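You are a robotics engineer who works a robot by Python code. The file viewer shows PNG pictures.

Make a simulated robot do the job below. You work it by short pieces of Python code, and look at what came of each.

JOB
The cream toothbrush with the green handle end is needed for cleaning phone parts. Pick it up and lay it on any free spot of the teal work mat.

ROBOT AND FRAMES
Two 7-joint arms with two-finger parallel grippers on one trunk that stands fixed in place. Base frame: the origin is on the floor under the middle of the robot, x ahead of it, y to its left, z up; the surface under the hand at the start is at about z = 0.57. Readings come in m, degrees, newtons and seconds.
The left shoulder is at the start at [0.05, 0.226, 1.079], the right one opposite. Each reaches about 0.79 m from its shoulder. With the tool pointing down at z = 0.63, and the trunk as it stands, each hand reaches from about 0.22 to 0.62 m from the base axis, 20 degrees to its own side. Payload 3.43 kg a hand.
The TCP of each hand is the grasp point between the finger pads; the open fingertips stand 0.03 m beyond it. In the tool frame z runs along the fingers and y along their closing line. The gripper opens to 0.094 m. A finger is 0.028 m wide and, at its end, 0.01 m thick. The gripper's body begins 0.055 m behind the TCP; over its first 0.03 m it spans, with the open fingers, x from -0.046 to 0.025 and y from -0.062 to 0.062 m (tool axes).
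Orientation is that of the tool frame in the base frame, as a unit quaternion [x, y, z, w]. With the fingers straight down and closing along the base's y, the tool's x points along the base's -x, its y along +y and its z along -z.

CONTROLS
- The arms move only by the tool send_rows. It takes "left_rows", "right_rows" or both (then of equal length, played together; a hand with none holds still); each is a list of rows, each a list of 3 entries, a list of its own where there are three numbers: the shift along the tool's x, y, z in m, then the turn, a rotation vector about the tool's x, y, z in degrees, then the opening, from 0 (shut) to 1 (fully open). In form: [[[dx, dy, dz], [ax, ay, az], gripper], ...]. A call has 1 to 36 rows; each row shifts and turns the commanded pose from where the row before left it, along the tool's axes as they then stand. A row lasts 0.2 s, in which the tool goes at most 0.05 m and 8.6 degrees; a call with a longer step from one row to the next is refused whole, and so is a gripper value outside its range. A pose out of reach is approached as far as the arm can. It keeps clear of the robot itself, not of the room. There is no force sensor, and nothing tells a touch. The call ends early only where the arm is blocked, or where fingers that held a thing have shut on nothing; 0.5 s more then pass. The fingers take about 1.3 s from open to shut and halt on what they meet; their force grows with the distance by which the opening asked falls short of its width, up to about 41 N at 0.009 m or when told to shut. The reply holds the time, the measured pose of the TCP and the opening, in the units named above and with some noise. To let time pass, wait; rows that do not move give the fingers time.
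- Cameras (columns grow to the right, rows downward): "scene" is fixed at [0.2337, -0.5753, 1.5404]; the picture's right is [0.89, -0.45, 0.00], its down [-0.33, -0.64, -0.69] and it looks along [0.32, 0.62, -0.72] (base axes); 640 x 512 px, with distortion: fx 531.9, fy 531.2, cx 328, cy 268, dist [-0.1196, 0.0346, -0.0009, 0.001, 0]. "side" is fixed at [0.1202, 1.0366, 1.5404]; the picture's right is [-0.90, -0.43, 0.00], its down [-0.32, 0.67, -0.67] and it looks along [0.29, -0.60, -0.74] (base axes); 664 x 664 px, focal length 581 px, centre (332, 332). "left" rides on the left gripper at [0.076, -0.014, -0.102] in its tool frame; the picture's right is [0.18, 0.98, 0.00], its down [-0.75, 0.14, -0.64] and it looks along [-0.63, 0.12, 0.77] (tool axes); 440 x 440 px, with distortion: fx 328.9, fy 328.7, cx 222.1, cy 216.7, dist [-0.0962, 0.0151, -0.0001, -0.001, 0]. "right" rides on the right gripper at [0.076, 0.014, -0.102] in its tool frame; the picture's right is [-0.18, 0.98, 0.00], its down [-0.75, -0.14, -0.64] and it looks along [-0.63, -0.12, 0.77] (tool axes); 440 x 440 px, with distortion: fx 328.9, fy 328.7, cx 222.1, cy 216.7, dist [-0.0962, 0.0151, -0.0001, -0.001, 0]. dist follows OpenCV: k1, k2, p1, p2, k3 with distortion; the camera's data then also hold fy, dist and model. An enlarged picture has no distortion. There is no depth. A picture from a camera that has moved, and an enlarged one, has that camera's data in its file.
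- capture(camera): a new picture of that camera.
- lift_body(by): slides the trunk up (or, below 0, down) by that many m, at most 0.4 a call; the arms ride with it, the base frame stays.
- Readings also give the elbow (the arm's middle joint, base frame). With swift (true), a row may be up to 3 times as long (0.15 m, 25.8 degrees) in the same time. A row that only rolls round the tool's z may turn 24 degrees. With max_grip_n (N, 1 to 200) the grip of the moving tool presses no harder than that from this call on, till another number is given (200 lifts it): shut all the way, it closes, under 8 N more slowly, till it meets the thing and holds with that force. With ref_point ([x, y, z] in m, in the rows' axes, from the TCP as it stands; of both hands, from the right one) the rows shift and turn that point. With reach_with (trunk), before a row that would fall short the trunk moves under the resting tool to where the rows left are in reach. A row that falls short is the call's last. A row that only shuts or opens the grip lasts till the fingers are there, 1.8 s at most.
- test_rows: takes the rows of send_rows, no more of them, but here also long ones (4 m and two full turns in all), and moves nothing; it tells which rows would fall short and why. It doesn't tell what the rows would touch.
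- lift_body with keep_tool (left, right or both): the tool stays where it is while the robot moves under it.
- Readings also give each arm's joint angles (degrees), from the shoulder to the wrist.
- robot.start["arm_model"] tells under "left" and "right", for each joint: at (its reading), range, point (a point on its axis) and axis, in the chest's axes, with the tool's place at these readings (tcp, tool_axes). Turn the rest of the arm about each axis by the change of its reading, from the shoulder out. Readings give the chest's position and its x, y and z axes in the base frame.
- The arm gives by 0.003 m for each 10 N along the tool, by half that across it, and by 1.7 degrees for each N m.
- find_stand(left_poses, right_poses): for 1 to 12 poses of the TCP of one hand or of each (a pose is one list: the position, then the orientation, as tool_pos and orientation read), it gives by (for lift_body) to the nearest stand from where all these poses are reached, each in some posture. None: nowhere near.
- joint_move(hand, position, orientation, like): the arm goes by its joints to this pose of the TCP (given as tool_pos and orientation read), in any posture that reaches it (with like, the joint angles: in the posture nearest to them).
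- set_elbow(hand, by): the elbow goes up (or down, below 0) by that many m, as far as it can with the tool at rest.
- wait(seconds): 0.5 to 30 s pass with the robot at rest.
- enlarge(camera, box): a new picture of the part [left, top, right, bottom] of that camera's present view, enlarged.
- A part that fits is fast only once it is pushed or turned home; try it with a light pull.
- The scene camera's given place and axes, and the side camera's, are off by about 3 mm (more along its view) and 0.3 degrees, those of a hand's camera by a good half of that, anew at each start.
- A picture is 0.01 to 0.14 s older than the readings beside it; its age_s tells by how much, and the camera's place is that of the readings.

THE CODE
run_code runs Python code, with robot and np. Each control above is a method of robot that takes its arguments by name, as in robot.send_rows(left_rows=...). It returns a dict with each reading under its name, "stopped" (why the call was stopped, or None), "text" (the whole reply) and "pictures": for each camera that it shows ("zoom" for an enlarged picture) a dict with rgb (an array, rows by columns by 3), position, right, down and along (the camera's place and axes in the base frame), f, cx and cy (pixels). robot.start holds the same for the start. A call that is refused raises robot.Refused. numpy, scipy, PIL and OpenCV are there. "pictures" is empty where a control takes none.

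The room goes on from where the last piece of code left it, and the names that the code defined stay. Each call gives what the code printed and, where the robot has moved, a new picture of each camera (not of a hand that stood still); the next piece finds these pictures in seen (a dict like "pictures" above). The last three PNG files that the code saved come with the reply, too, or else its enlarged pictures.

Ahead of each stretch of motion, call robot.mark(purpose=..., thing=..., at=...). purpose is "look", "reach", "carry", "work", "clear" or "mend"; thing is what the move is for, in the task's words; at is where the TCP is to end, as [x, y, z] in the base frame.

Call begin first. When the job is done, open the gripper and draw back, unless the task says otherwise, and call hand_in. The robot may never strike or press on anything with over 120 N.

Request:
begin()

```text
The code runs in /workdir/runs/start0.
clock: 0.0
left_tool_pos: [0.4663, 0.3593, 0.8929]
left_orientation: [0.0, 1.0, 0.001, 0.0]
left_grip_width: 0.0939
left_joint angles: [52.8, 53.6, -36.0, 94.2, 68.9, -112.5, 26.1]
left_elbow: [0.2095, 0.4613, 0.9788]
right_tool_pos: [0.4667, -0.0713, 0.9818]
right_orientation: [0.001, 1.0, 0.001, 0.0]
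right_grip_width: 0.0939
right_joint angles: [91.3, 22.1, -74.5, 88.8, -89.1, 106.0, -112.9]
right_elbow: [0.3385, -0.3235, 1.0895]
trunk travel left (down, up): [-0.106, 0.161]
chest position: [-0.0004, -0.0001, 1.0784]
chest axes: [[1.0, -0.0002, 0.0], [0.0002, 1.0, 0.0], [0.0, 0.0, 1.0]]
at 0 s; pictures: scene, right, left, side
```

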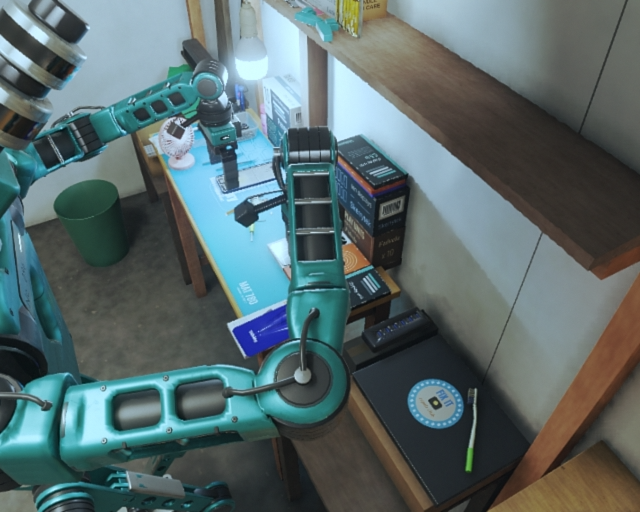

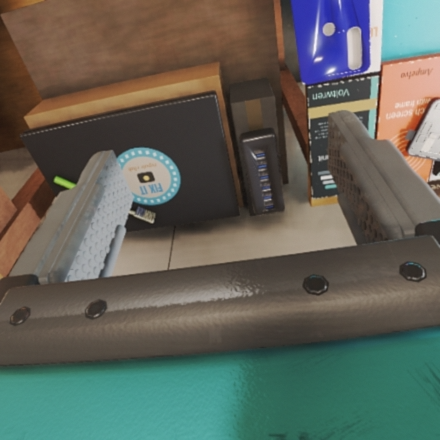

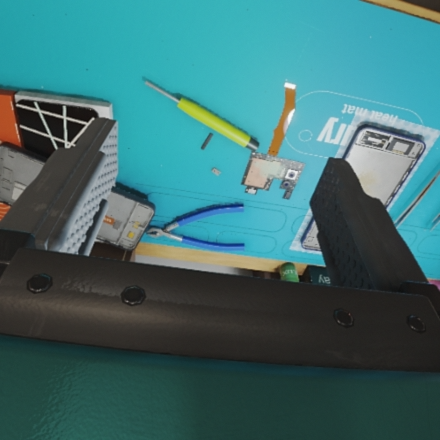

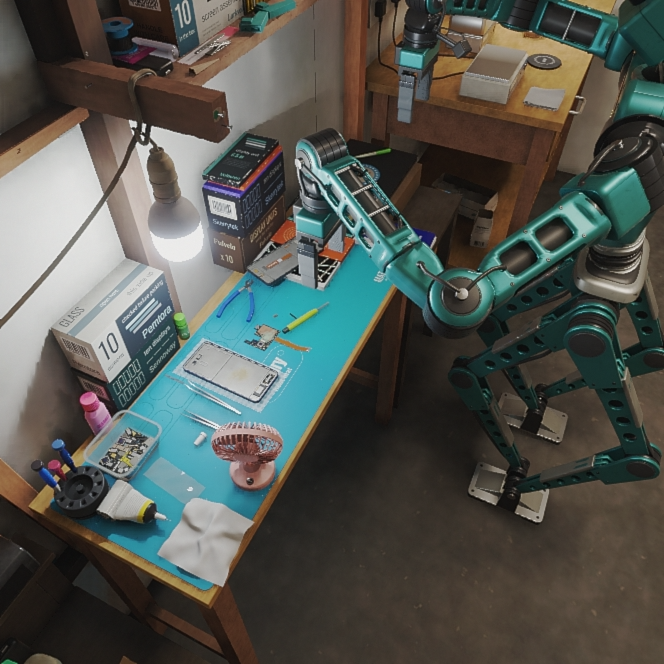

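```python
print(robot.start.keys())
for k,v in robot.start['pictures'].items():
    print(k,{a:b for a,b in v.items() if a!='rgb'})
print(robot.start['arm_model'])
from PIL import Image
z1=robot.enlarge(camera='scene',box=[410,370,530,490])
z2=robot.enlarge(camera='side',box=[330,110,440,220])
z3=robot.enlarge(camera='scene',box=[170,160,370,360])
for i,z in enumerate([z1,z2,z3]):
    p=z['pictures']['zoom']; print({a:b for a,b in p.items() if a!='rgb'},p['rgb'].shape)
    Image.fromarray(p['rgb']).save(f'z{i}.png')
```

```text
dict_keys(['stopped', 'text', 'clock', 'left_tool_pos', 'left_orientation', 'left_grip_width', 'left_joint angles', 'left_elbow', 'right_tool_pos', 'right_orientation', 'right_grip_width', 'right_joint angles', 'right_elbow', 'trunk travel left (down, up)', 'chest position', 'chest axes', 'pictures', 'arm_model'])
scene {'position': array([ 0.2337, -0.5753,  1.5404]), 'right': array([ 0.8913, -0.4534,  0.    ]), 'down': array([-0.326 , -0.6409, -0.6949]), 'along': array([ 0.315 ,  0.6194, -0.7191]), 'f': 531.9, 'cx': 328.0, 'cy': 268.0, 'fy': 531.2, 'dist': array([-0.1196,  0.0346, -0.0009,  0.001 ,  0.    ]), 'model': 'radial', 'age_s': 0.082}
right {'position': array([ 0.3921, -0.056 ,  1.0849]), 'right': array([0.1843, 0.9829, 0.0015]), 'down': array([ 0.753 , -0.1422,  0.6425]), 'along': array([ 0.6317, -0.1172, -0.7663]), 'f': 328.9, 'cx': 222.1, 'cy': 216.7, 'fy': 328.7, 'dist': array([-0.0962,  0.0151, -0.0001, -0.001 ,  0.    ]), 'model': 'radial', 'age_s': 0.093}
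left {'position': array([0.3901, 0.3445, 0.9956]), 'right': array([-0.1848,  0.9828,  0.001 ]), 'down': array([0.7526, 0.1409, 0.6433]), 'along': array([ 0.632 ,  0.1197, -0.7657]), 'f': 328.9, 'cx': 222.1, 'cy': 216.7, 'fy': 328.7, 'dist': array([-0.0962,  0.0151, -0.0001, -0.001 ,  0.    ]), 'model': 'radial', 'age_s': 0.092}
side {'position': array([0.1202, 1.0366, 1.5404]), 'right': array([-0.9017, -0.4324,  0.    ]), 'down': array([-0.3217,  0.6707, -0.6684]), 'along': array([ 0.289 , -0.6026, -0.7438]), 'f': 581.1, 'cx': 332.0, 'cy': 332.0, 'age_s': 0.08}
{'left': {'at': [52.76, 53.57, -36.04, 94.17, 68.92, -112.47, 26.13], 'range': [[-66.0, 170.0], [-23.0, 147.0], [-147.0, 147.0], [2.0, 144.0], [-164.0, 164.0], [-115.0, 115.0], [-172.0, 172.0]], 'point': [[0.05, 0.1612, 0.0], [0.05, 0.2256, 0.0], [0.0931, 0.299, -0.0328], [0.2109, 0.4631, -0.102], [0.2997, 0.4403, -0.0727], [0.4655, 0.3589, 0.0037], [0.4655, 0.3589, -0.0513]], 'axis': [[0.0, -1.0, 0.0], [0.6052, 0.0, 0.7961], [-0.4727, -0.8046, 0.3594], [0.1618, -0.4801, -0.8621], [-0.8295, 0.407, -0.3824], [-0.4405, -0.8978, 0.0], [-0.0001, 0.0001, 1.0]], 'slides': [False, False, False, False, False, False, False], 'tcp': [0.4655, 0.3589, -0.1863], 'tool_axes': [[-1.0, 0.0001, -0.0001], [0.0001, 1.0, -0.0001], [0.0001, -0.0001, -1.0]]}, 'right': {'at': [91.27, 22.06, -74.48, 88.78, -89.11, 106.01, -112.94], 'range': [[-66.0, 170.0], [-23.0, 147.0], [-147.0, 147.0], [2.0, 144.0], [-164.0, 164.0], [-115.0, 115.0], [-172.0, 172.0]], 'point': [[0.05, -0.1612, 0.0], [0.05, -0.2256, 0.0], [0.1344, -0.2599, 0.0019], [0.3386, -0.3219, 0.0117], [0.3923, -0.2465, 0.038], [0.4674, -0.0696, 0.0931], [0.4674, -0.0696, 0.0381]], 'axis': [[0.0, -1.0, 0.0], [0.0221, 0.0, -0.9998], [0.9265, -0.3756, 0.0205], [-0.1218, -0.248, 0.9611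], [0.3755, 0.8848, 0.2759], [-0.9205, 0.3906, 0.0002], [-0.0002, 0.0001, -1.0]], 'slides': [False, False, False, False, False, False, False], 'tcp': [0.4674, -0.0696, -0.0969], 'tool_axes': [[-1.0, 0.0009, 0.0002], [0.0009, 1.0, 0.0001], [-0.0002, 0.0001, -1.0]]}}
{'position': array([ 0.2337, -0.5753,  1.5404]), 'right': array([ 0.8913, -0.4534,  0.    ]), 'down': array([-0.326 , -0.6409, -0.6949]), 'along': array([ 0.315 ,  0.6194, -0.7191]), 'f': 2125.5, 'cx': -263.7, 'cy': -411.5, 'age_s': 0.082} (512, 640, 3)
{'position': array([0.1202, 1.0366, 1.5404]), 'right': array([-0.9017, -0.4324,  0.    ]), 'down': array([-0.3217,  0.6707, -0.6684]), 'along': array([ 0.289 , -0.6026, -0.7438]), 'f': 3507.6, 'cx': 12.1, 'cy': 1340.1, 'age_s': 0.08} (664, 664, 3)
{'position': array([ 0.2337, -0.5753,  1.5404]), 'right': array([ 0.8913, -0.4534,  0.    ]), 'down': array([-0.326 , -0.6409, -0.6949]), 'along': array([ 0.315 ,  0.6194, -0.7191]), 'f': 1339.4, 'cx': 468.9, 'cy': 276.4, 'age_s': 0.082} (512, 640, 3)
at 0 s; pictures: z0.png, z1.png, z2.png
```

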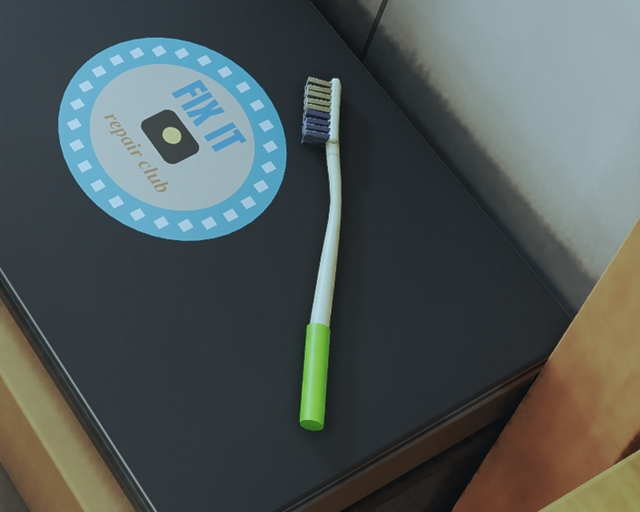

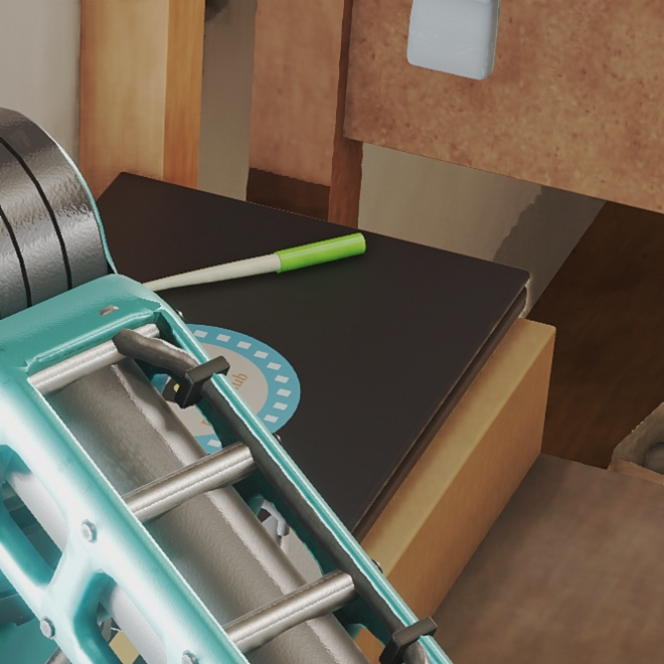

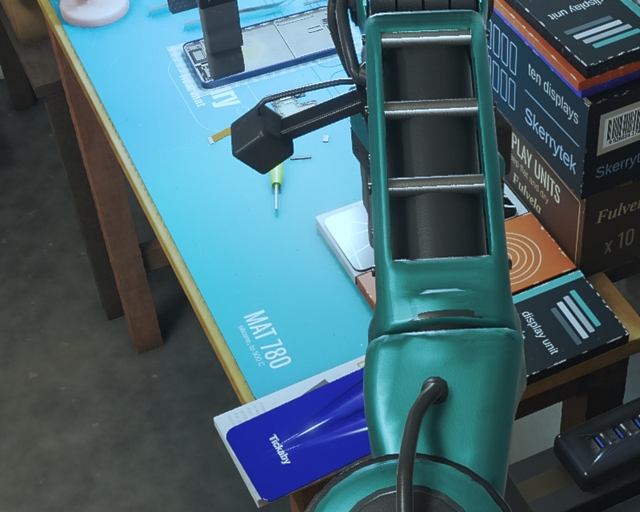

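```python
import cv2
from scipy.spatial.transform import Rotation as R, Slerp
def ray(c,uv):
    if 'dist' in c:
        K=np.array([[c['f'],0,c['cx']],[0,c.get('fy',c['f']),c['cy']],[0,0,1]])
        x,y=cv2.undistortPoints(np.array([[uv]],float),K,np.array(c['dist'],float))[0,0]
    else:
        x,y=(uv[0]-c['cx'])/c['f'],(uv[1]-c['cy'])/c['f']
    d=x*np.array(c['right'])+y*np.array(c['down'])+np.array(c['along'])
    return np.array(c['position']),d/np.linalg.norm(d)
def tri(*obs):
    A=np.zeros((3,3));b=np.zeros(3);rs=[ray(*o) for o in obs]
    for p,d in rs:
        M=np.eye(3)-np.outer(d,d);A+=M;b+=M@p
    X=np.linalg.solve(A,b)
    return X.round(4),[round(float(np.linalg.norm(np.cross(X-p,d))),4) for p,d in rs]
def onz(c,uv,z):
    p,d=ray(c,uv);return (p+d*(z-p[2])/d[2]).round(4)
def proj(c,X):
    v=np.array(X)-c['position'];x,y,z=v@c['right'],v@c['down'],v@c['along']
    x/=z;y/=z
    if 'dist' in c:
        k1,k2,p1,p2,k3=c['dist'];r2=x*x+y*y;f=1+k1*r2+k2*r2**2+k3*r2**3
        x,y=x*f+2*p1*x*y+p2*(r2+2*x*x),y*f+p1*(r2+2*y*y)+2*p2*x*y
    return np.array([c['f']*x+c['cx'],c.get('fy',c['f'])*y+c['cy']])
A,B,C=[z['pictures']['zoom'] for z in (z1,z2,z3)]
S=robot.start['pictures']
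print('end',tri((A,(312,424)),(B,(364,243))))
print('junction',tri((A,(319,327)),(B,(278,262))))
print('laptop corner',tri((A,(576,320)),(B,(123,172))))
zs=[robot.enlarge(camera='right',box=[20,100,200,260]),robot.enlarge(camera='side',box=[260,210,440,390]),robot.enlarge(camera='scene',box=[320,260,640,512])]
D,E,F=[z['pictures']['zoom'] for z in zs]
for i,p in enumerate((D,E,F)): Image.fromarray(p['rgb']).save(f'z{i}.png')
```

```text
end (array([ 0.6093, -0.3603,  0.6678]), [0.0009, 0.0009])
junction (array([ 0.6386, -0.3278,  0.6677]), [0.0004, 0.0004])
laptop corner (array([ 0.7393, -0.3748,  0.6649]), [0.0013, 0.0013])
at 0 s; pictures: z0.png, z1.png, z2.png
```

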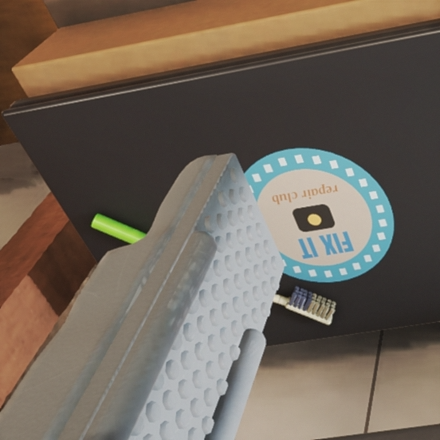

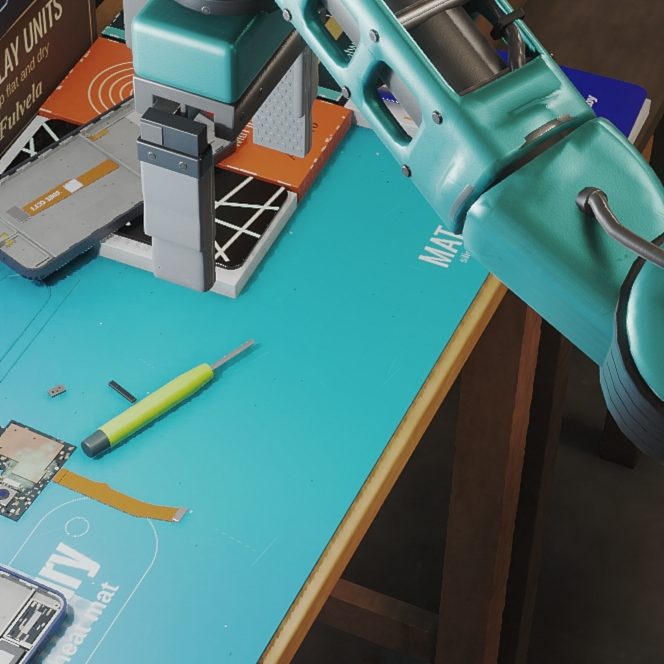

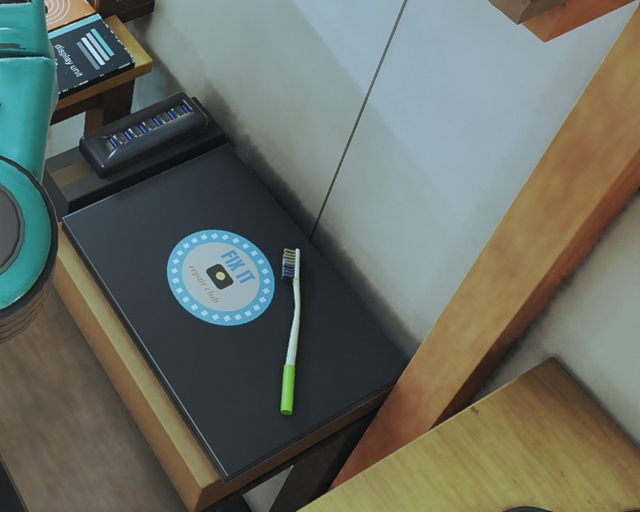

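```python
print('end',tri((A,(312,424)),(B,(364,243)),(D,(94,220))))
print('head tip',tri((A,(336,80)),(D,(332,322))))
print('sticker centre',tri((A,(172,135)),(D,(314,220))))
print('laptop near-right corner',tri((F,(226,475)),(B,(528,272)),(D,(4,113))))
print('laptop near-left',tri((F,(63,217)),(S['right'],(215,93))))
for uv in [(312,424),(319,327),(326,275),(335,215),(333,148),(336,80),(305,110)]:
    print(uv,onz(A,uv,0.667))
print('driver tip',tri((C,(276,217)),(E,(254,342)),(S['left'],(143,80))))
print('flex end',tri((C,(211,140)),(E,(181,514)),(S['left'],(290,85))))
print('M',tri((C,(254,313)),(E,(432,264))))
print('white box corner',tri((C,(317,217)),(E,(236,287)),(S['left'],(111,104))))
```

```text
end (array([ 0.6106, -0.3597,  0.6679]), [0.0005, 0.0022, 0.0026])
head tip (array([ 0.7223, -0.2345,  0.6692]), [0.002, 0.002])
sticker centre (array([ 0.6407, -0.2209,  0.6623]), [0.002, 0.002])
laptop near-right corner (array([ 0.535 , -0.3785,  0.6614]), [0.0011, 0.0013, 0.0023])
laptop near-left (array([ 0.5349, -0.0914,  0.6595]), [0.0004, 0.0004])
(312, 424) [ 0.6107 -0.3599  0.667 ]
(319, 327) [ 0.6393 -0.3276  0.667 ]
(326, 275) [ 0.6567 -0.31    0.667 ]
(335, 215) [ 0.678  -0.2891  0.667 ]
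(333, 148) [ 0.6979 -0.2622  0.667 ]
(336, 80) [ 0.7212 -0.2345  0.667 ]
(305, 110) [ 0.6986 -0.2407  0.667 ]
driver tip (array([0.484 , 0.2927, 0.7057]), [0.0062, 0.0011, 0.0057])
flex end (array([0.4651, 0.4193, 0.7065]), [0.0041, 0.001, 0.0051])
M (array([0.42  , 0.1898, 0.7038]), [0.0014, 0.0014])
white box corner (array([0.5098, 0.2663, 0.7141]), [0.0021, 0.0019, 0.0035])
at 0 s; pictures: none, as the robot has not moved
```

```python
def top(c,z,x0,x1,y0,y1,s=1500):
    xs=np.linspace(x1,x0,int((x1-x0)*s));ys=np.linspace(y1,y0,int((y1-y0)*s))
    X,Y=np.meshgrid(xs,ys,indexing='ij');P=np.stack([X,Y,np.full_like(X,z)],-1)
    u,v=proj(c,P)
    im=cv2.remap(np.ascontiguousarray(c['rgb']),u.astype('f'),v.astype('f'),cv2.INTER_LINEAR)
    for x in np.arange(np.ceil(x0*20)/20,x1,0.05):
        r=int((x1-x)*s);cv2.line(im,(0,r),(im.shape[1],r),(255,255,0),1);cv2.putText(im,f'{x:.2f}',(2,r-2),0,0.4,(255,0,0),1)
    for y in np.arange(np.ceil(y0*20)/20,y1,0.05):
        r=int((y1-y)*s);cv2.line(im,(r,0),(r,im.shape[0]),(255,255,0),1);cv2.putText(im,f'{y:.2f}',(r+2,12),0,0.4,(255,0,0),1)
    return im
Image.fromarray(np.vstack([top(C,0.704,0.35,0.62,0.0,0.52),top(E,0.704,0.35,0.62,0.0,0.52)])).save('top.png')
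G=robot.enlarge(camera='side',box=[180,0,480,300])['pictures']['zoom'];Image.fromarray(G['rgb']).save('g.png')
H=robot.enlarge(camera='scene',box=[240,0,640,320])['pictures']['zoom'];Image.fromarray(H['rgb']).save('h.png')
def ori(yaw,tilt):
    # yaw: direction of -tool x; tilt: fingers lean toward that direction
    return R.from_euler('z',yaw,degrees=True)*R.from_euler('y',-tilt,degrees=True)*R.from_quat([0,1,0,0])
print(ori(48,20).as_matrix().round(2))
d=np.array([np.cos(np.radians(47.5)),np.sin(np.radians(47.5)),0])
end=np.array([0.610,-0.360,0.667])
for s in (0.03,0.06):
  for t in (0,10,15,20,25,30):
    o=ori(47.5,t);p=end+s*d-o.apply([0,0,0.027])
    r=robot.find_stand(right_poses=[list(p)+list(o.as_quat())])
    print(s,t,p.round(3),r['text'][:200])
```

```text
[[-0.63 -0.74  0.23]
 [-0.7   0.67  0.25]
 [-0.34 -0.   -0.94]]
0.03 0 [ 0.63  -0.338  0.694] by: None
0.03 10 [ 0.627 -0.341  0.694] by: None
0.03 15 [ 0.626 -0.343  0.693] by: None
0.03 20 [ 0.624 -0.345  0.692] by: -0.1
0.03 25 [ 0.623 -0.346  0.691] by: -0.1
0.03 30 [ 0.621 -0.348  0.69 ] by: -0.1
0.06 0 [ 0.651 -0.316  0.694] by: None
0.06 10 [ 0.647 -0.319  0.694] by: None
0.06 15 [ 0.646 -0.321  0.693] by: None
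0.06 20 [ 0.644 -0.323  0.692] by: None
0.06 25 [ 0.643 -0.324  0.691] by: None
0.06 30 [ 0.641 -0.326  0.69 ] by: -0.1
at 0 s; pictures: scene, side, top.png, g.png, h.png
```

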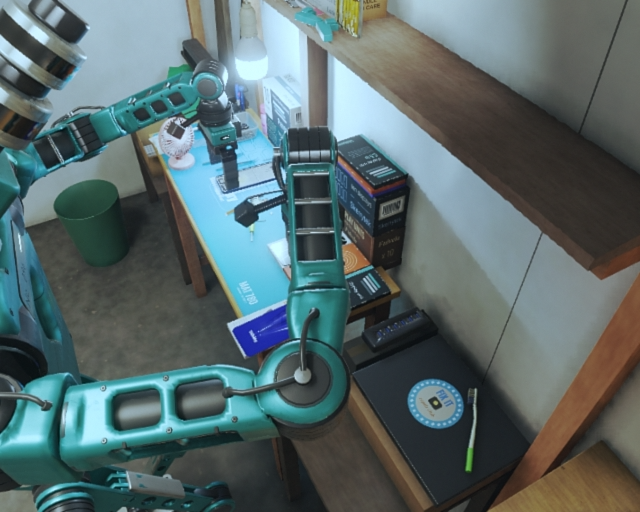

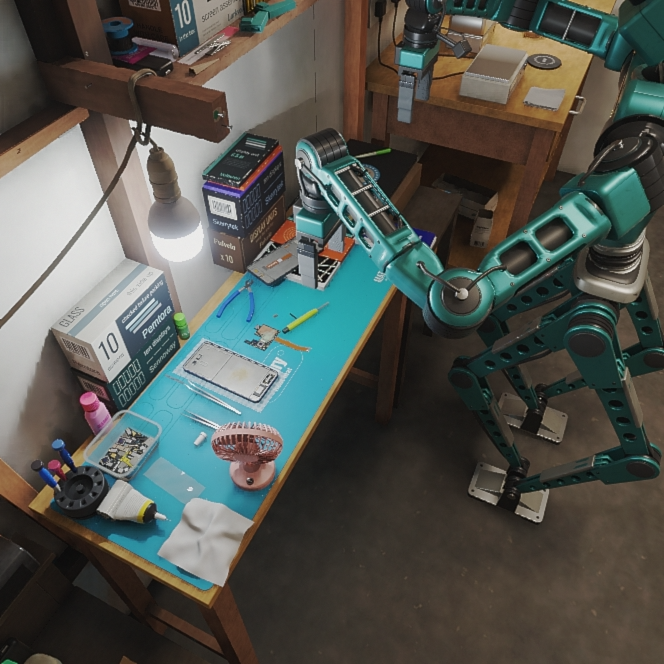

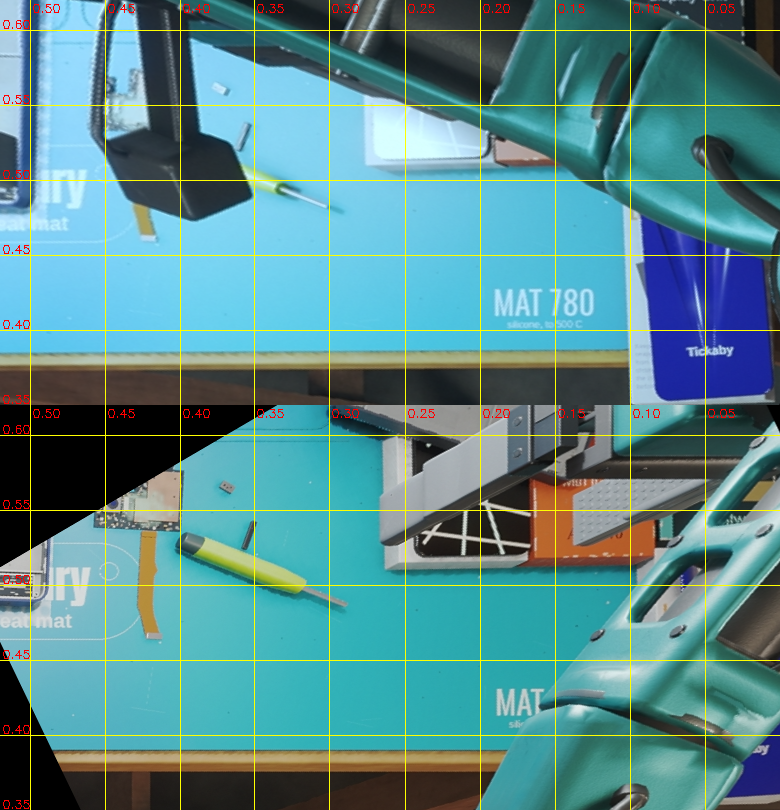

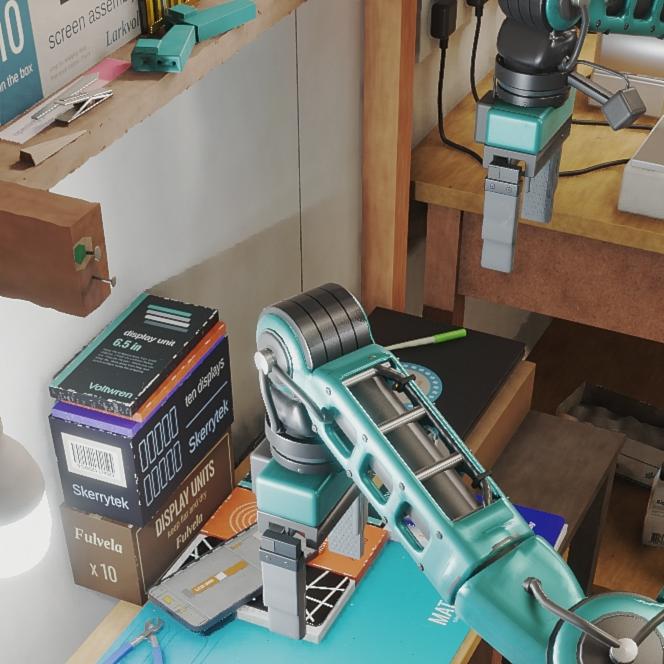

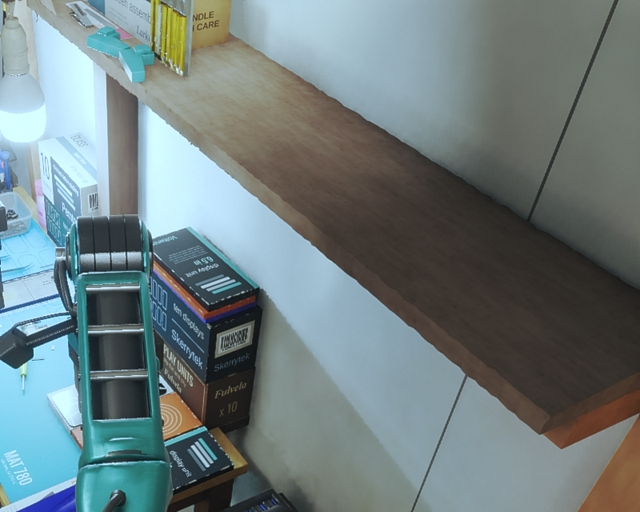

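```python
def line2(obs,ax):
    # line parallel to base axis ax: intersect rays projected along it
    idx=[i for i in range(3) if i!=ax];Am=np.zeros((2,2));b=np.zeros(2)
    for c,uv in obs:
        p,dd=ray(c,uv);p=p[idx];dd=dd[idx]/np.linalg.norm(dd[idx]);M=np.eye(2)-np.outer(dd,dd);Am+=M;b+=M@p
    return np.linalg.solve(Am,b).round(3)
print('teal thing on shelf',tri((H,(137,78)),(G,(254,14))),tri((H,(90,42)),(G,(170,68))))
for z in (1.15,1.2,1.25): print(z,onz(H,(550,415),z),onz(H,(220,145),z),onz(H,(530,220),z),onz(G,(50,180),z))
print('post edges',line2([(F,(410,362)),(G,(364,200))],2),line2([(F,(520,320)),(G,(397,200))],2))
print('side table corner',tri((F,(553,357)),(G,(412,180))))
for z in (0.7,0.75,0.8): print(z,onz(F,(553,357),z),onz(F,(300,510),z),onz(G,(420,182),z),onz(G,(660,245),z))
print('mat right things',onz(C,(215,418),0.72),onz(C,(258,506),0.72))
print('stack top',tri((G,(218,309)),(H,(206,308))),tri((G,(131,405)),(H,(152,240))))
print('bulb',tri((S['scene'],(251,62)),(S['side'],(176,235))))
print('left cam housing',tri((C,(262,140)),(G,(624,108))))
M=robot.start['arm_model']
def fk(h,q,chest):
    m=M[h];Rm=np.eye(3);t=np.zeros(3);pts=[]
    for i in range(7):
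        p=np.array(m['point'][i]);a=np.array(m['axis'][i]);a/=np.linalg.norm(a)
        pts.append(Rm@p+t+chest)
        Ri=R.from_rotvec(a*np.radians(q[i]-m['at'][i])).as_matrix()
        t=t+Rm@(p-Ri@p);Rm=Rm@Ri
    return Rm@np.array(m['tcp'])+t+chest,Rm@np.array(m['tool_axes']).T,np.array(pts)
for e in (2,10,20,30,40,50):
    q=list(M['right']['at']);q[3]=e;_,_,pts=fk('right',q,np.zeros(3));print(e,np.linalg.norm(pts[5]-pts[1]))
for dz in (0,-0.06,-0.08,-0.1):
  for s in (0.025,0.035,0.06):
    print(dz,s,[round(float(np.linalg.norm(end+s*d-ori(47.5,t).apply([0,0,0.027+0.19])-np.array([0.05,-0.2256,1.0785+dz]))),3) for t in (20,25,30,35,40,45,50)])
```

```text
teal thing on shelf (array([0.6061, 0.1618, 1.2018]), [0.0015, 0.0015]) (array([0.6067, 0.2757, 1.2018]), [0.0008, 0.0008])
1.15 [ 0.665  -0.3551  1.15  ] [0.6662 0.0887 1.15  ] [ 0.8429 -0.1636  1.15  ] [0.659  0.3546 1.15  ]
1.2 [ 0.6098 -0.3833  1.2   ] [0.6108 0.0037 1.2   ] [ 0.7649 -0.2163  1.2   ] [0.59  0.442 1.2  ]
1.25 [ 0.5545 -0.4115  1.25  ] [ 0.5554 -0.0814  1.25  ] [ 0.6868 -0.2691  1.25  ] [0.521  0.5293 1.25  ]
post edges [ 0.756 -0.368] [ 0.737 -0.426]
side table corner (array([ 0.7413, -0.4552,  0.8077]), [0.0141, 0.0141])
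0.7 [ 0.8357 -0.4354  0.7   ] [ 0.5573 -0.4362  0.7   ] [ 0.7989 -0.6552  0.7   ] [ 0.4374 -0.6242  0.7   ]
0.75 [ 0.7999 -0.4437  0.75  ] [ 0.538  -0.4445  0.75  ] [ 0.7585 -0.5546  0.75  ] [ 0.4185 -0.5254  0.75  ]
0.8 [ 0.7641 -0.452   0.8   ] [ 0.5188 -0.4528  0.8   ] [ 0.7181 -0.4539  0.8   ] [ 0.3996 -0.4265  0.8   ]
mat right things [0.3492 0.0847 0.72  ] [ 0.3499 -0.0067  0.72  ]
stack top (array([0.6815, 0.1115, 0.9226]), [0.0034, 0.0034]) (array([0.6824, 0.2722, 0.923 ]), [0.0046, 0.0046])
bulb (array([0.6049, 0.5394, 1.0144]), [0.0014, 0.0014])
left cam housing (array([ 0.3793, -0.0562,  1.0949]), [0.0009, 0.0009])
2 0.5984795417942175
10 0.5990793555769955
20 0.5957268617852653
30 0.5878417528098016
40 0.5754840893557774
50 0.5587480051656296
0 0.025 [0.591, 0.587, 0.585, 0.584, 0.584, 0.586, 0.589]
0 0.035 [0.595, 0.591, 0.588, 0.587, 0.587, 0.588, 0.591]
0 0.06 [0.606, 0.601, 0.597, 0.595, 0.595, 0.596, 0.598]
-0.06 0.025 [0.573, 0.568, 0.565, 0.562, 0.561, 0.562, 0.564]
-0.06 0.035 [0.577, 0.572, 0.568, 0.566, 0.564, 0.565, 0.566]
-0.06 0.06 [0.588, 0.582, 0.578, 0.574, 0.573, 0.572, 0.573]
-0.08 0.025 [0.568, 0.563, 0.559, 0.556, 0.555, 0.555, 0.556]
-0.08 0.035 [0.572, 0.567, 0.563, 0.56, 0.558, 0.558, 0.559]
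-0.08 0.06 [0.583, 0.577, 0.572, 0.569, 0.566, 0.566, 0.566]
-0.1 0.025 [0.564, 0.559, 0.554, 0.551, 0.549, 0.549, 0.55]
-0.1 0.035 [0.568, 0.562, 0.558, 0.555, 0.553, 0.552, 0.552]
-0.1 0.06 [0.579, 0.573, 0.568, 0.564, 0.561, 0.56, 0.56]
at 0 s; pictures: none, as the robot has not moved
```

```python
I=robot.enlarge(camera='side',box=[340,10,520,190])['pictures']['zoom'];Image.fromarray(I['rgb']).save('i.png')
print('post corner',line2([(F,(410,362)),(G,(397,200))],2))
def rows_from(p0,o0,poses,grips):
    rows=[];p=np.array(p0,float);o=o0
    for (pn,on),g in zip(poses,grips):
        rows.append([o.inv().apply(pn-p).tolist(),np.degrees((o.inv()*on).as_rotvec()).tolist(),float(g)]);p=np.array(pn);o=on
    return rows
def bez(P,t):
    P=[np.array(p,float) for p in P]
    while len(P)>1:P=[a*(1-t)+b*t for a,b in zip(P,P[1:])]
    return P[0]
def path(P,o0,o1,n,rot=(0,1)):
    ts=np.linspace(0,1,400);pts=np.array([bez(P,t) for t in ts]);L=np.r_[0,np.cumsum(np.linalg.norm(np.diff(pts,axis=0),axis=1))];L/=L[-1]
    sl=Slerp([0,1],R.concatenate([o0,o1]));out=[]
    for i in range(1,n+1):
        u=0.5-0.5*np.cos(np.pi*i/n)
        out.append((bez(P,np.interp(u,L,ts)),sl(float(np.clip((u-rot[0])/(rot[1]-rot[0]),0,1)))))
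    return out
p0=np.array(robot.start['right_tool_pos']);o0=R.from_quat(robot.start['right_orientation'])
for s,t in ((0.04,12),(0.04,15),(0.04,18),(0.065,18),(0.065,22)):
    o=ori(47.8,t);p=end+s*d-o.apply([0,0,0.03])
    up=np.array([0,0,0.1])
    r=robot.test_rows(right_rows=rows_from(p0,o0,path([p0,p+up+[0,0,0.15],p+up],o0,o,16),[0.5]*16))
    print(s,t,p.round(3),'cam',(p+o.apply([0.087,0.015,-0.113])).round(3),r['text'])
```

```text
post corner [ 0.719 -0.383]
0.04 12 [ 0.633 -0.335  0.696] cam [ 0.549 -0.405  0.789] right hand would fall short: row 9, 10, 11, 12, 13, 14, 15 (row 9: joint 7 at its end (1 is at the shoulder); short by 0.027 m and 3.0 degrees; another posture of the arm reaches the last pose; with reach_with the robot looks for a place from which the rows are in reach)
0.04 15 [ 0.632 -0.336  0.696] cam [ 0.545 -0.41   0.783] right hand would fall short: row 9, 10, 11, 12, 13, 14, 15 (row 9: joint 7 at its end (1 is at the shoulder); short by 0.024 m and 3.0 degrees; another posture of the arm reaches the last pose; with reach_with the robot looks for a place from which the rows are in reach)
0.04 18 [ 0.631 -0.337  0.696] cam [ 0.541 -0.414  0.776] right hand would fall short: row 9, 10, 11, 12, 13, 14, 15 (row 9: joint 7 at its end (1 is at the shoulder); short by 0.024 m and 3.0 degrees; another posture of the arm reaches the last pose; with reach_with the robot looks for a place from which the rows are in reach)
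0.065 18 [ 0.648 -0.319  0.696] cam [ 0.558 -0.396  0.776] right hand would fall short: row 9, 10, 11, 12, 13, 14, 15 (row 9: joint 7 at its end (1 is at the shoulder); short by 0.025 m and 3.0 degrees; another posture of the arm reaches the last pose; with reach_with the robot looks for a place from which the rows are in reach)
0.065 22 [ 0.646 -0.32   0.695] cam [ 0.553 -0.401  0.767] right hand would fall short: row 9, 10, 11, 12, 13, 14, 15 (row 9: joint 7 at its end (1 is at the shoulder); short by 0.023 m and 3.0 degrees; another posture of the arm reaches the last pose; with reach_with the robot looks for a place from which the rows are in reach)
at 0 s; pictures: scene, side, i.png
```

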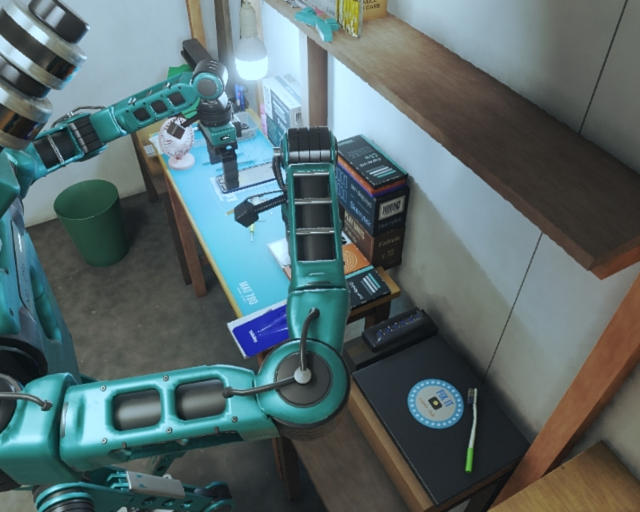

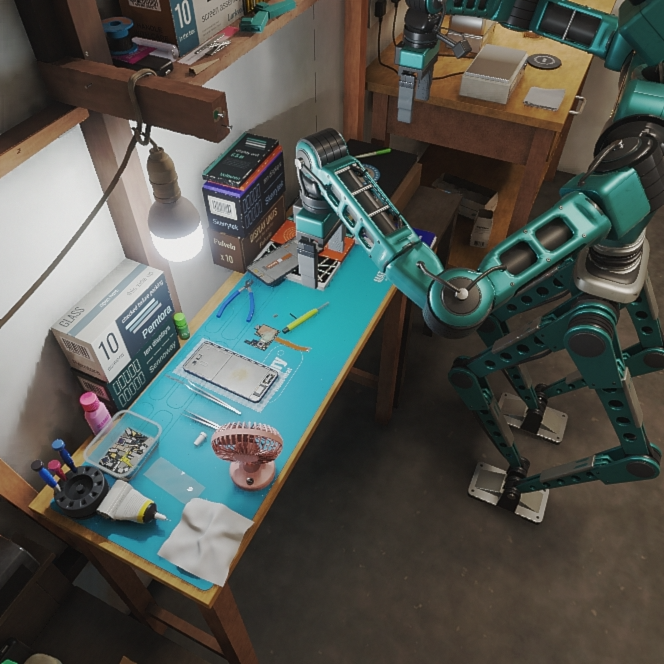

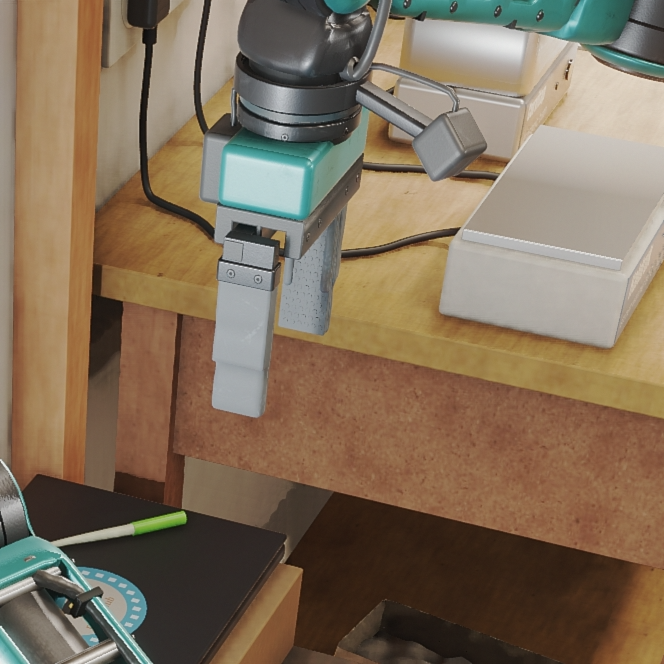

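```python
flip=R.from_euler('z',180,degrees=True)
def orf(yaw,tilt): return ori(yaw,tilt)*flip
def path2(P,a0,a1,n,rot=(0,1)):
    ts=np.linspace(0,1,400);pts=np.array([bez(P,t) for t in ts]);L=np.r_[0,np.cumsum(np.linalg.norm(np.diff(pts,axis=0),axis=1))];L/=L[-1]
    w=np.minimum(np.minimum(np.arange(1,n+1),np.arange(n,0,-1)),max(2,n//4)).astype(float);us=np.cumsum(w)/w.sum();out=[]
    for u in us:
        k=float(np.clip((u-rot[0])/(rot[1]-rot[0]),0,1));a=np.array(a0)*(1-k)+np.array(a1)*k
        out.append((bez(P,np.interp(u,L,ts)),orf(*a)))
    return out
print((orf(180,0).inv()*o0).magnitude())
for s,t in ((0.015,20),(0.02,25),(0.03,20),(0.03,25),(0.04,20),(0.04,25),(0.04,30),(0.04,35)):
    o=orf(47.8,t);p=end+s*d-o.apply([0,0,0.03])
    r=robot.test_rows(right_rows=rows_from(p0,o0,path2([p0,p+[-0.02,0,0.15],p],(180,0),(47.8,t),24),[0.5]*24))
    print(s,t,p.round(3),r['text'])
o=orf(90,22);print(robot.find_stand(right_poses=[[0.445,0.17,0.738]+list(o.as_quat())])['text'])
```

```text
0.0028284252391303703
0.015 20 [ 0.613 -0.357  0.695] every row is in reach
0.02 25 [ 0.615 -0.355  0.694] every row is in reach
0.03 20 [ 0.623 -0.345  0.695] every row is in reach
0.03 25 [ 0.622 -0.347  0.694] every row is in reach
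0.04 20 [ 0.63  -0.338  0.695] every row is in reach
0.04 25 [ 0.629 -0.34   0.694] every row is in reach
0.04 30 [ 0.627 -0.342  0.693] every row is in reach
0.04 35 [ 0.625 -0.343  0.692] every row is in reach
by: -0.1
at 0 s; pictures: scene, side
```

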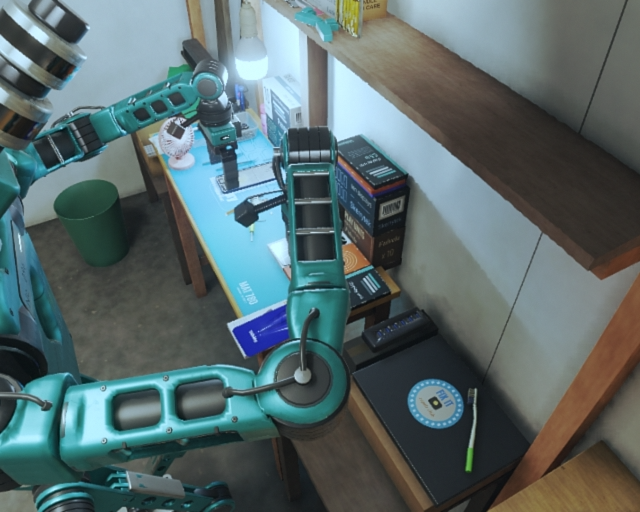

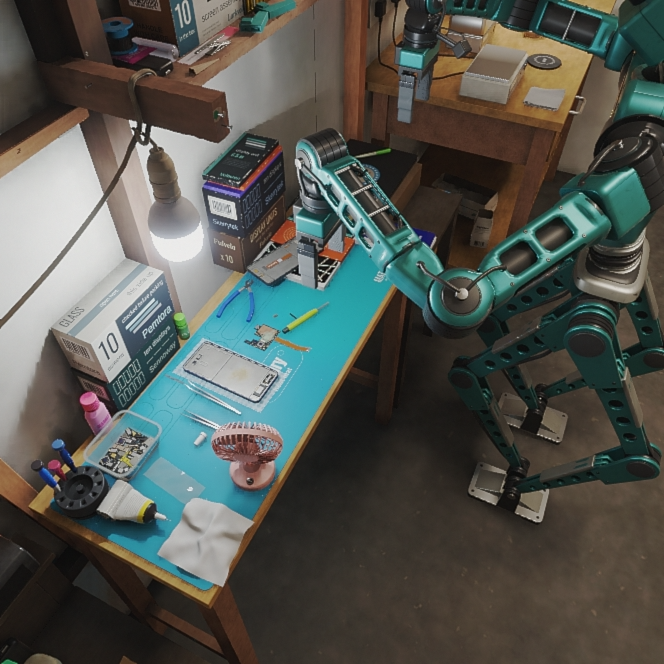

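```python
for t in (20,24):
  for yawp,pp in ((90,[0.445,0.165,0.738]),(90,[0.445,0.18,0.738]),(85,[0.44,0.175,0.738])):
    o=orf(47.8,t);p=end+0.04*d-o.apply([0,0,0.03]);pp=np.array(pp)
    ps=path2([p0,p+[-0.02,0,0.15],p],(180,0),(47.8,t),14)+path2([p,p+[0,0,0.15],pp+[0,-0.05,0.15],pp],(47.8,t),(yawp,t),18)+[(pp+[0,-0.04,0.1],orf(yawp,t))]
    r=robot.test_rows(right_rows=rows_from(p0,o0,ps,[0.5]*len(ps)))
    print(t,yawp,pp,r['text'])
print('table edge y,z',line2([(F,(553,357)),(F,(300,510)),(I,(100,265)),(I,(660,383))],0))
```

```text
20 90 [0.445 0.165 0.738] every row is in reach
20 90 [0.445 0.18  0.738] every row is in reach
20 85 [0.44  0.175 0.738] every row is in reach
24 90 [0.445 0.165 0.738] every row is in reach
24 90 [0.445 0.18  0.738] every row is in reach
24 85 [0.44  0.175 0.738] every row is in reach
table edge y,z [-0.453  0.801]
at 0 s; pictures: scene, side
```

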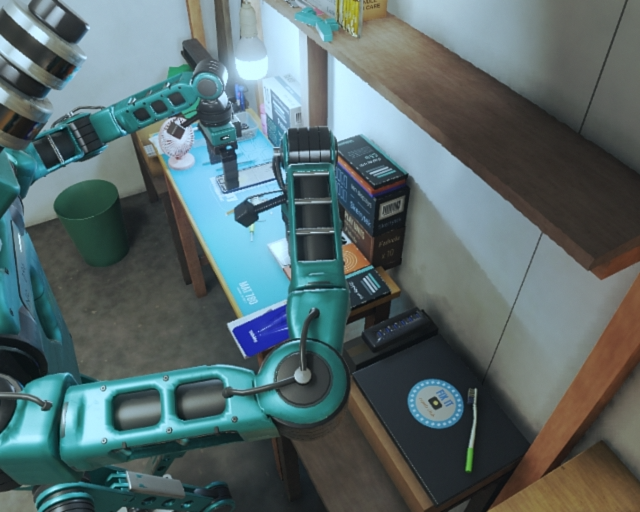

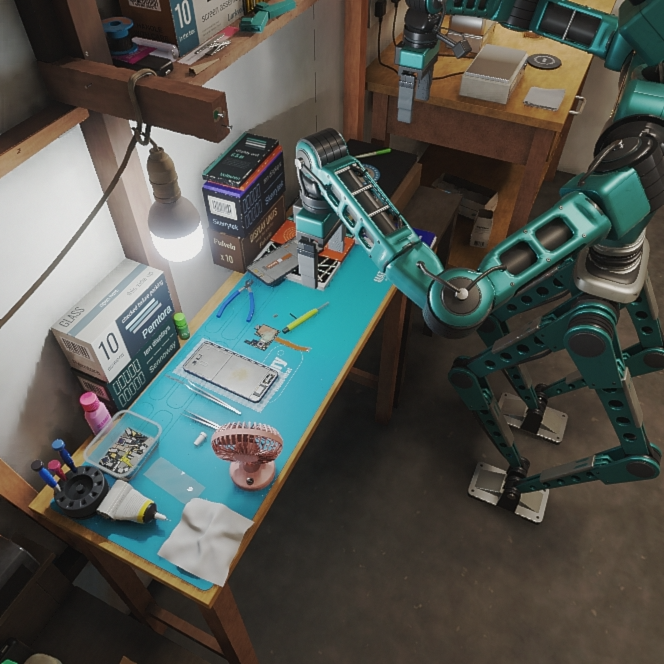

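```python
J=robot.enlarge(camera='side',box=[375,10,485,130])['pictures']['zoom']
im=J['rgb'].copy()
import itertools
def box(im,c,p,o,xr,yr,zr,col):
    P=np.array(list(itertools.product(xr,yr,zr)));U=proj(c,p+o.apply(P)).T
    for i in range(8):
        for j in range(i):
            if (P[i]!=P[j]).sum()==1: cv2.line(im,tuple(U[i].round().astype(int).tolist()),tuple(U[j].round().astype(int).tolist()),col,1)
box(im,J,p0,o0,(-0.025,0.025),(-0.052,0.052),(-0.115,-0.055),(255,0,0))
box(im,J,p0,o0,(-0.046,-0.025),(-0.03,0.03),(-0.115,-0.07),(255,255,0))
box(im,J,p0,o0,(-0.014,0.014),(0.047,0.057),(-0.03,0.03),(0,0,255))
Image.fromarray(im).save('j.png')
o=orf(47.8,21);p=end+0.042*d-o.apply([0,0,0.03])
for q in ([-0.025,0.055,-0.115],[-0.046,0.035,-0.115],[-0.025,0.062,-0.085],[-0.03,0.03,-0.15]): print(q,(p+o.apply(q)).round(3))
```

```text
[-0.025, 0.055, -0.115] [ 0.629 -0.422  0.793]
[-0.046, 0.035, -0.115] [ 0.601 -0.423  0.786]
[-0.025, 0.062, -0.085] [ 0.641 -0.419  0.765]
[-0.03, 0.03, -0.15] [ 0.598 -0.418  0.824]
at 0 s; pictures: j.png
```

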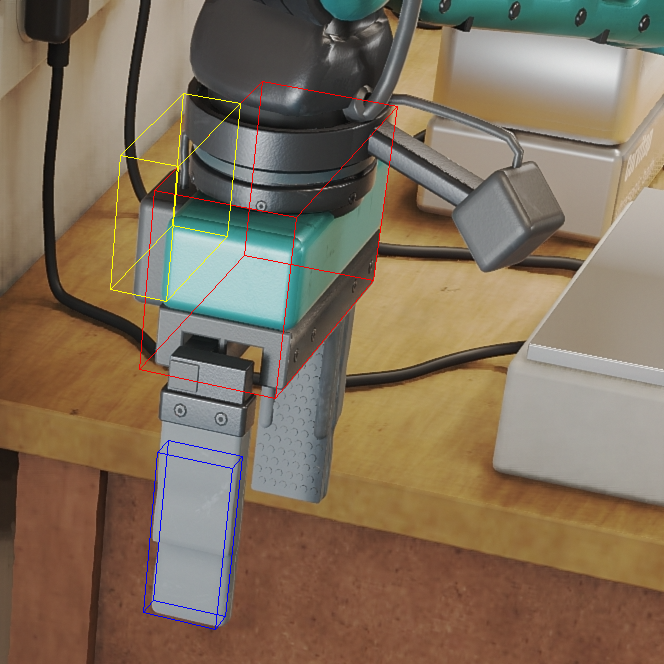

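```python
T=21;YAW=47.8
og=orf(YAW,T);pg=end+0.042*d-og.apply([0,0,0.03])
pre=pg+[0,0,0.04]
n=24
ps=path2([p0,pre+[-0.03,0.015,0.11],pre],(180,0),(YAW,T),n,rot=(0,0.88))
rows=rows_from(p0,o0,ps,np.clip(np.linspace(1,0.15,n),0.45,1))
print(max(np.linalg.norm(r[0]) for r in rows),max(np.linalg.norm(r[1]) for r in rows))
tr=robot.test_rows(right_rows=rows)['text'];print(tr)
if 'every row is in reach' in tr:
    robot.mark(purpose='reach',thing='cream toothbrush with the green handle end',at=pg.tolist())
    r=robot.send_rows(right_rows=rows);print(r['text']);print(pre,og.as_quat())
```

```text
0.021474487011450598 8.005677104544798
every row is in reach
clock: 5.2
left_tool_pos: [0.4663, 0.3594, 0.8928]
left_orientation: [0.0, 1.0, 0.001, 0.0]
left_grip_width: 0.0939
left_joint angles: [53.4, 53.5, -35.9, 94.1, 69.1, -113.1, 26.2]
left_elbow: [0.2124, 0.4635, 0.9742]
right_tool_pos: [0.6323, -0.3361, 0.7334]
right_orientation: [0.899, 0.398, 0.166, -0.075]
right_grip_width: 0.0419
right_joint angles: [69.5, 32.1, -77.0, 33.6, -84.0, 63.1, -53.0]
right_elbow: [0.3035, -0.3714, 0.9828]
right joints allow a turn about the tool's z of: [220.0, -120.0]
trunk travel left (down, up): [-0.106, 0.161]
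chest position: [-0.0002, -0.0011, 1.075]
chest axes: [[1.0, 0.0, -0.0001], [0.0, 1.0, 0.0], [0.0001, 0.0, 1.0]]
[ 0.63115309 -0.33699877  0.73500741] [ 0.89894469  0.39835745  0.16660955 -0.07383119]
at 5 s; pictures: scene, right, side
```

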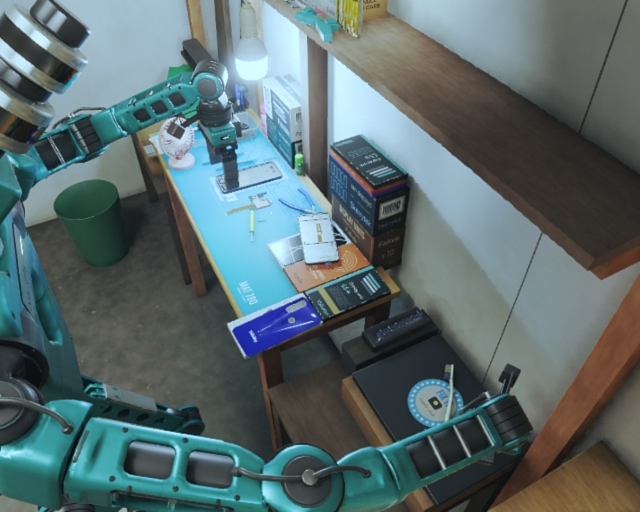

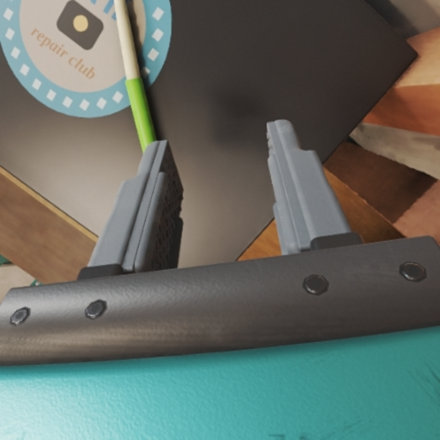

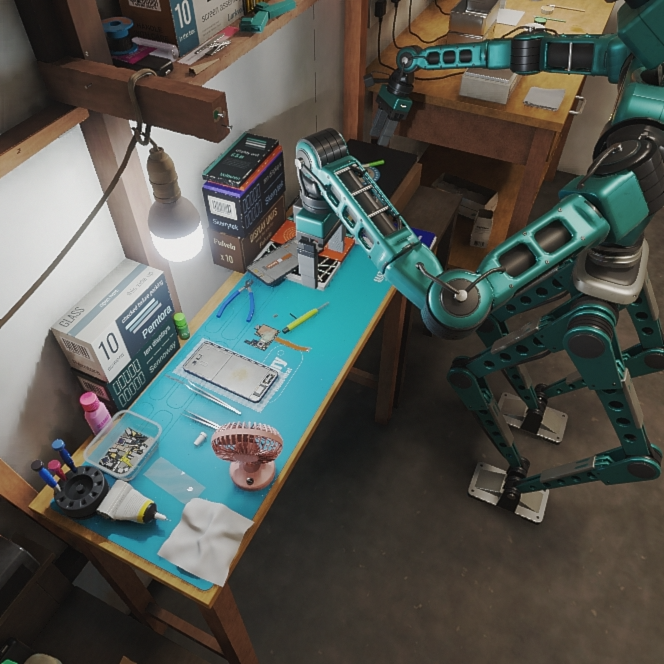

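```python
S1=dict(seen)
K=robot.enlarge(camera='right',box=[0,0,220,220])['pictures']['zoom']
L=robot.enlarge(camera='side',box=[330,90,440,200])['pictures']['zoom']
N=robot.enlarge(camera='scene',box=[390,340,510,460])['pictures']['zoom']
for i,p in enumerate((K,L,N)): Image.fromarray(p['rgb']).save(f'z{i}.png')
```

```text
at 6 s; pictures: z0.png, z1.png, z2.png
```

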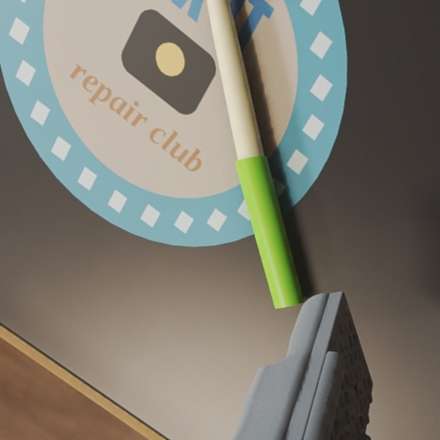

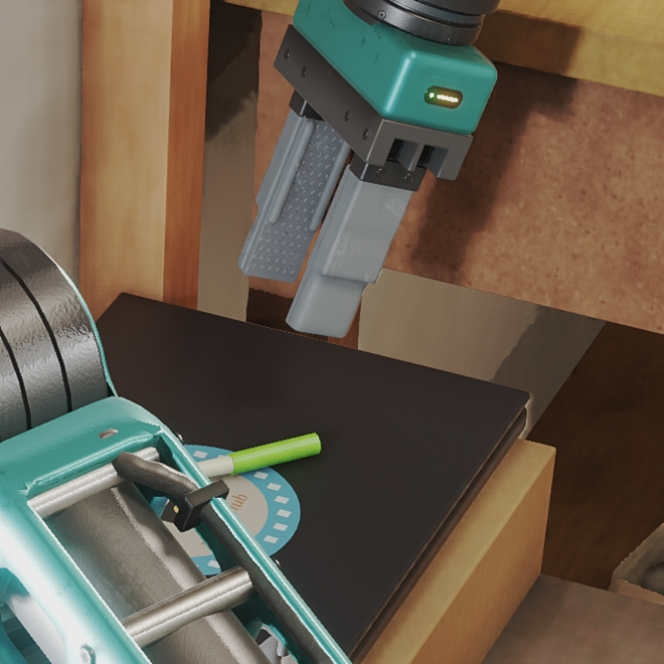

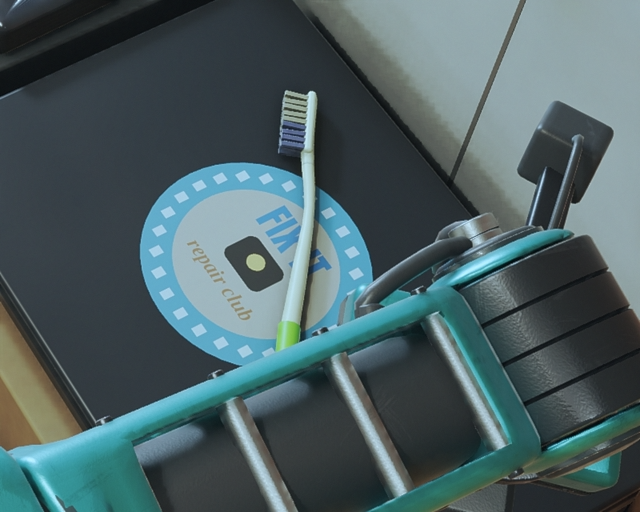

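```python
print('junction',tri((K,(251,160)),(L,(232,463)),(N,(289,325))))
print('end',tri((K,(288,303)),(L,(319,443))))
print('sticker',tri((K,(170,59)),(N,(256,262)),(D,(314,220))),tri((K,(170,59)),(D,(314,220))))
print('laptop corner',tri((S1['right'],(418,55)),(L,(123,293)),(A,(576,320))))
for z in (0.667,0.669):
    print(z,onz(K,(251,160),z),onz(K,(288,303),z),onz(K,(218,2),z),onz(N,(289,325),z),onz(N,(312,93),z))
def green(c):
    h=cv2.cvtColor(np.ascontiguousarray(c['rgb']),cv2.COLOR_RGB2HSV)
    m=((h[...,0]>30)&(h[...,0]<60)&(h[...,1]>110)&(h[...,2]>60)).astype('uint8')
    n,l,st,ce=cv2.connectedComponentsWithStats(m);k=1+np.argmax(st[1:,4]);return ce[k],st[k]
print(green(K),green(L));print('green centre',tri((K,green(K)[0]),(L,green(L)[0])))
K2=robot.enlarge(camera='right',box=[0,0,220,220])['pictures']['zoom'];print(green(K2))
O=robot.enlarge(camera='scene',box=[200,200,400,360])['pictures']['zoom'];Image.fromarray(O['rgb']).save('o.png')
Image.fromarray(top(O,0.704,0.33,0.75,-0.05,0.5)).save('top.png')
```

```text
junction (array([ 0.6334, -0.2548,  0.6671]), [0.0047, 0.0032, 0.0019])
end (array([ 0.6054, -0.2862,  0.6673]), [0.0043, 0.0043])
sticker (array([ 0.6428, -0.2197,  0.6611]), [0.0033, 0.0034, 0.0017]) (array([ 0.644 , -0.2196,  0.6634]), [0.0018, 0.0018])
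laptop corner (array([ 0.7415, -0.3751,  0.6649]), [0.0039, 0.0033, 0.0009])
0.667 [ 0.6376 -0.2528  0.667 ] [ 0.6093 -0.2843  0.667 ] [ 0.666  -0.2244  0.667 ] [ 0.6314 -0.2555  0.667 ] [ 0.7125 -0.1612  0.667 ]
0.669 [ 0.6379 -0.2535  0.669 ] [ 0.6099 -0.2847  0.669 ] [ 0.666  -0.2254  0.669 ] [ 0.6305 -0.2562  0.669 ] [ 0.7114 -0.1622  0.669 ]
(array([268.07318247, 228.18103033]), array([ 236,  155,   64,  153, 4154], dtype=int32)) (array([277.49603175, 457.4702381 ]), array([ 231,  440,   91,   35, 1008], dtype=int32))
green centre (array([ 0.6195, -0.2689,  0.6663]), [0.0053, 0.0053])
(array([268.17444365, 228.36683417]), array([ 236,  156,   65,  152, 4179], dtype=int32))
at 6 s; pictures: o.png, top.png
```

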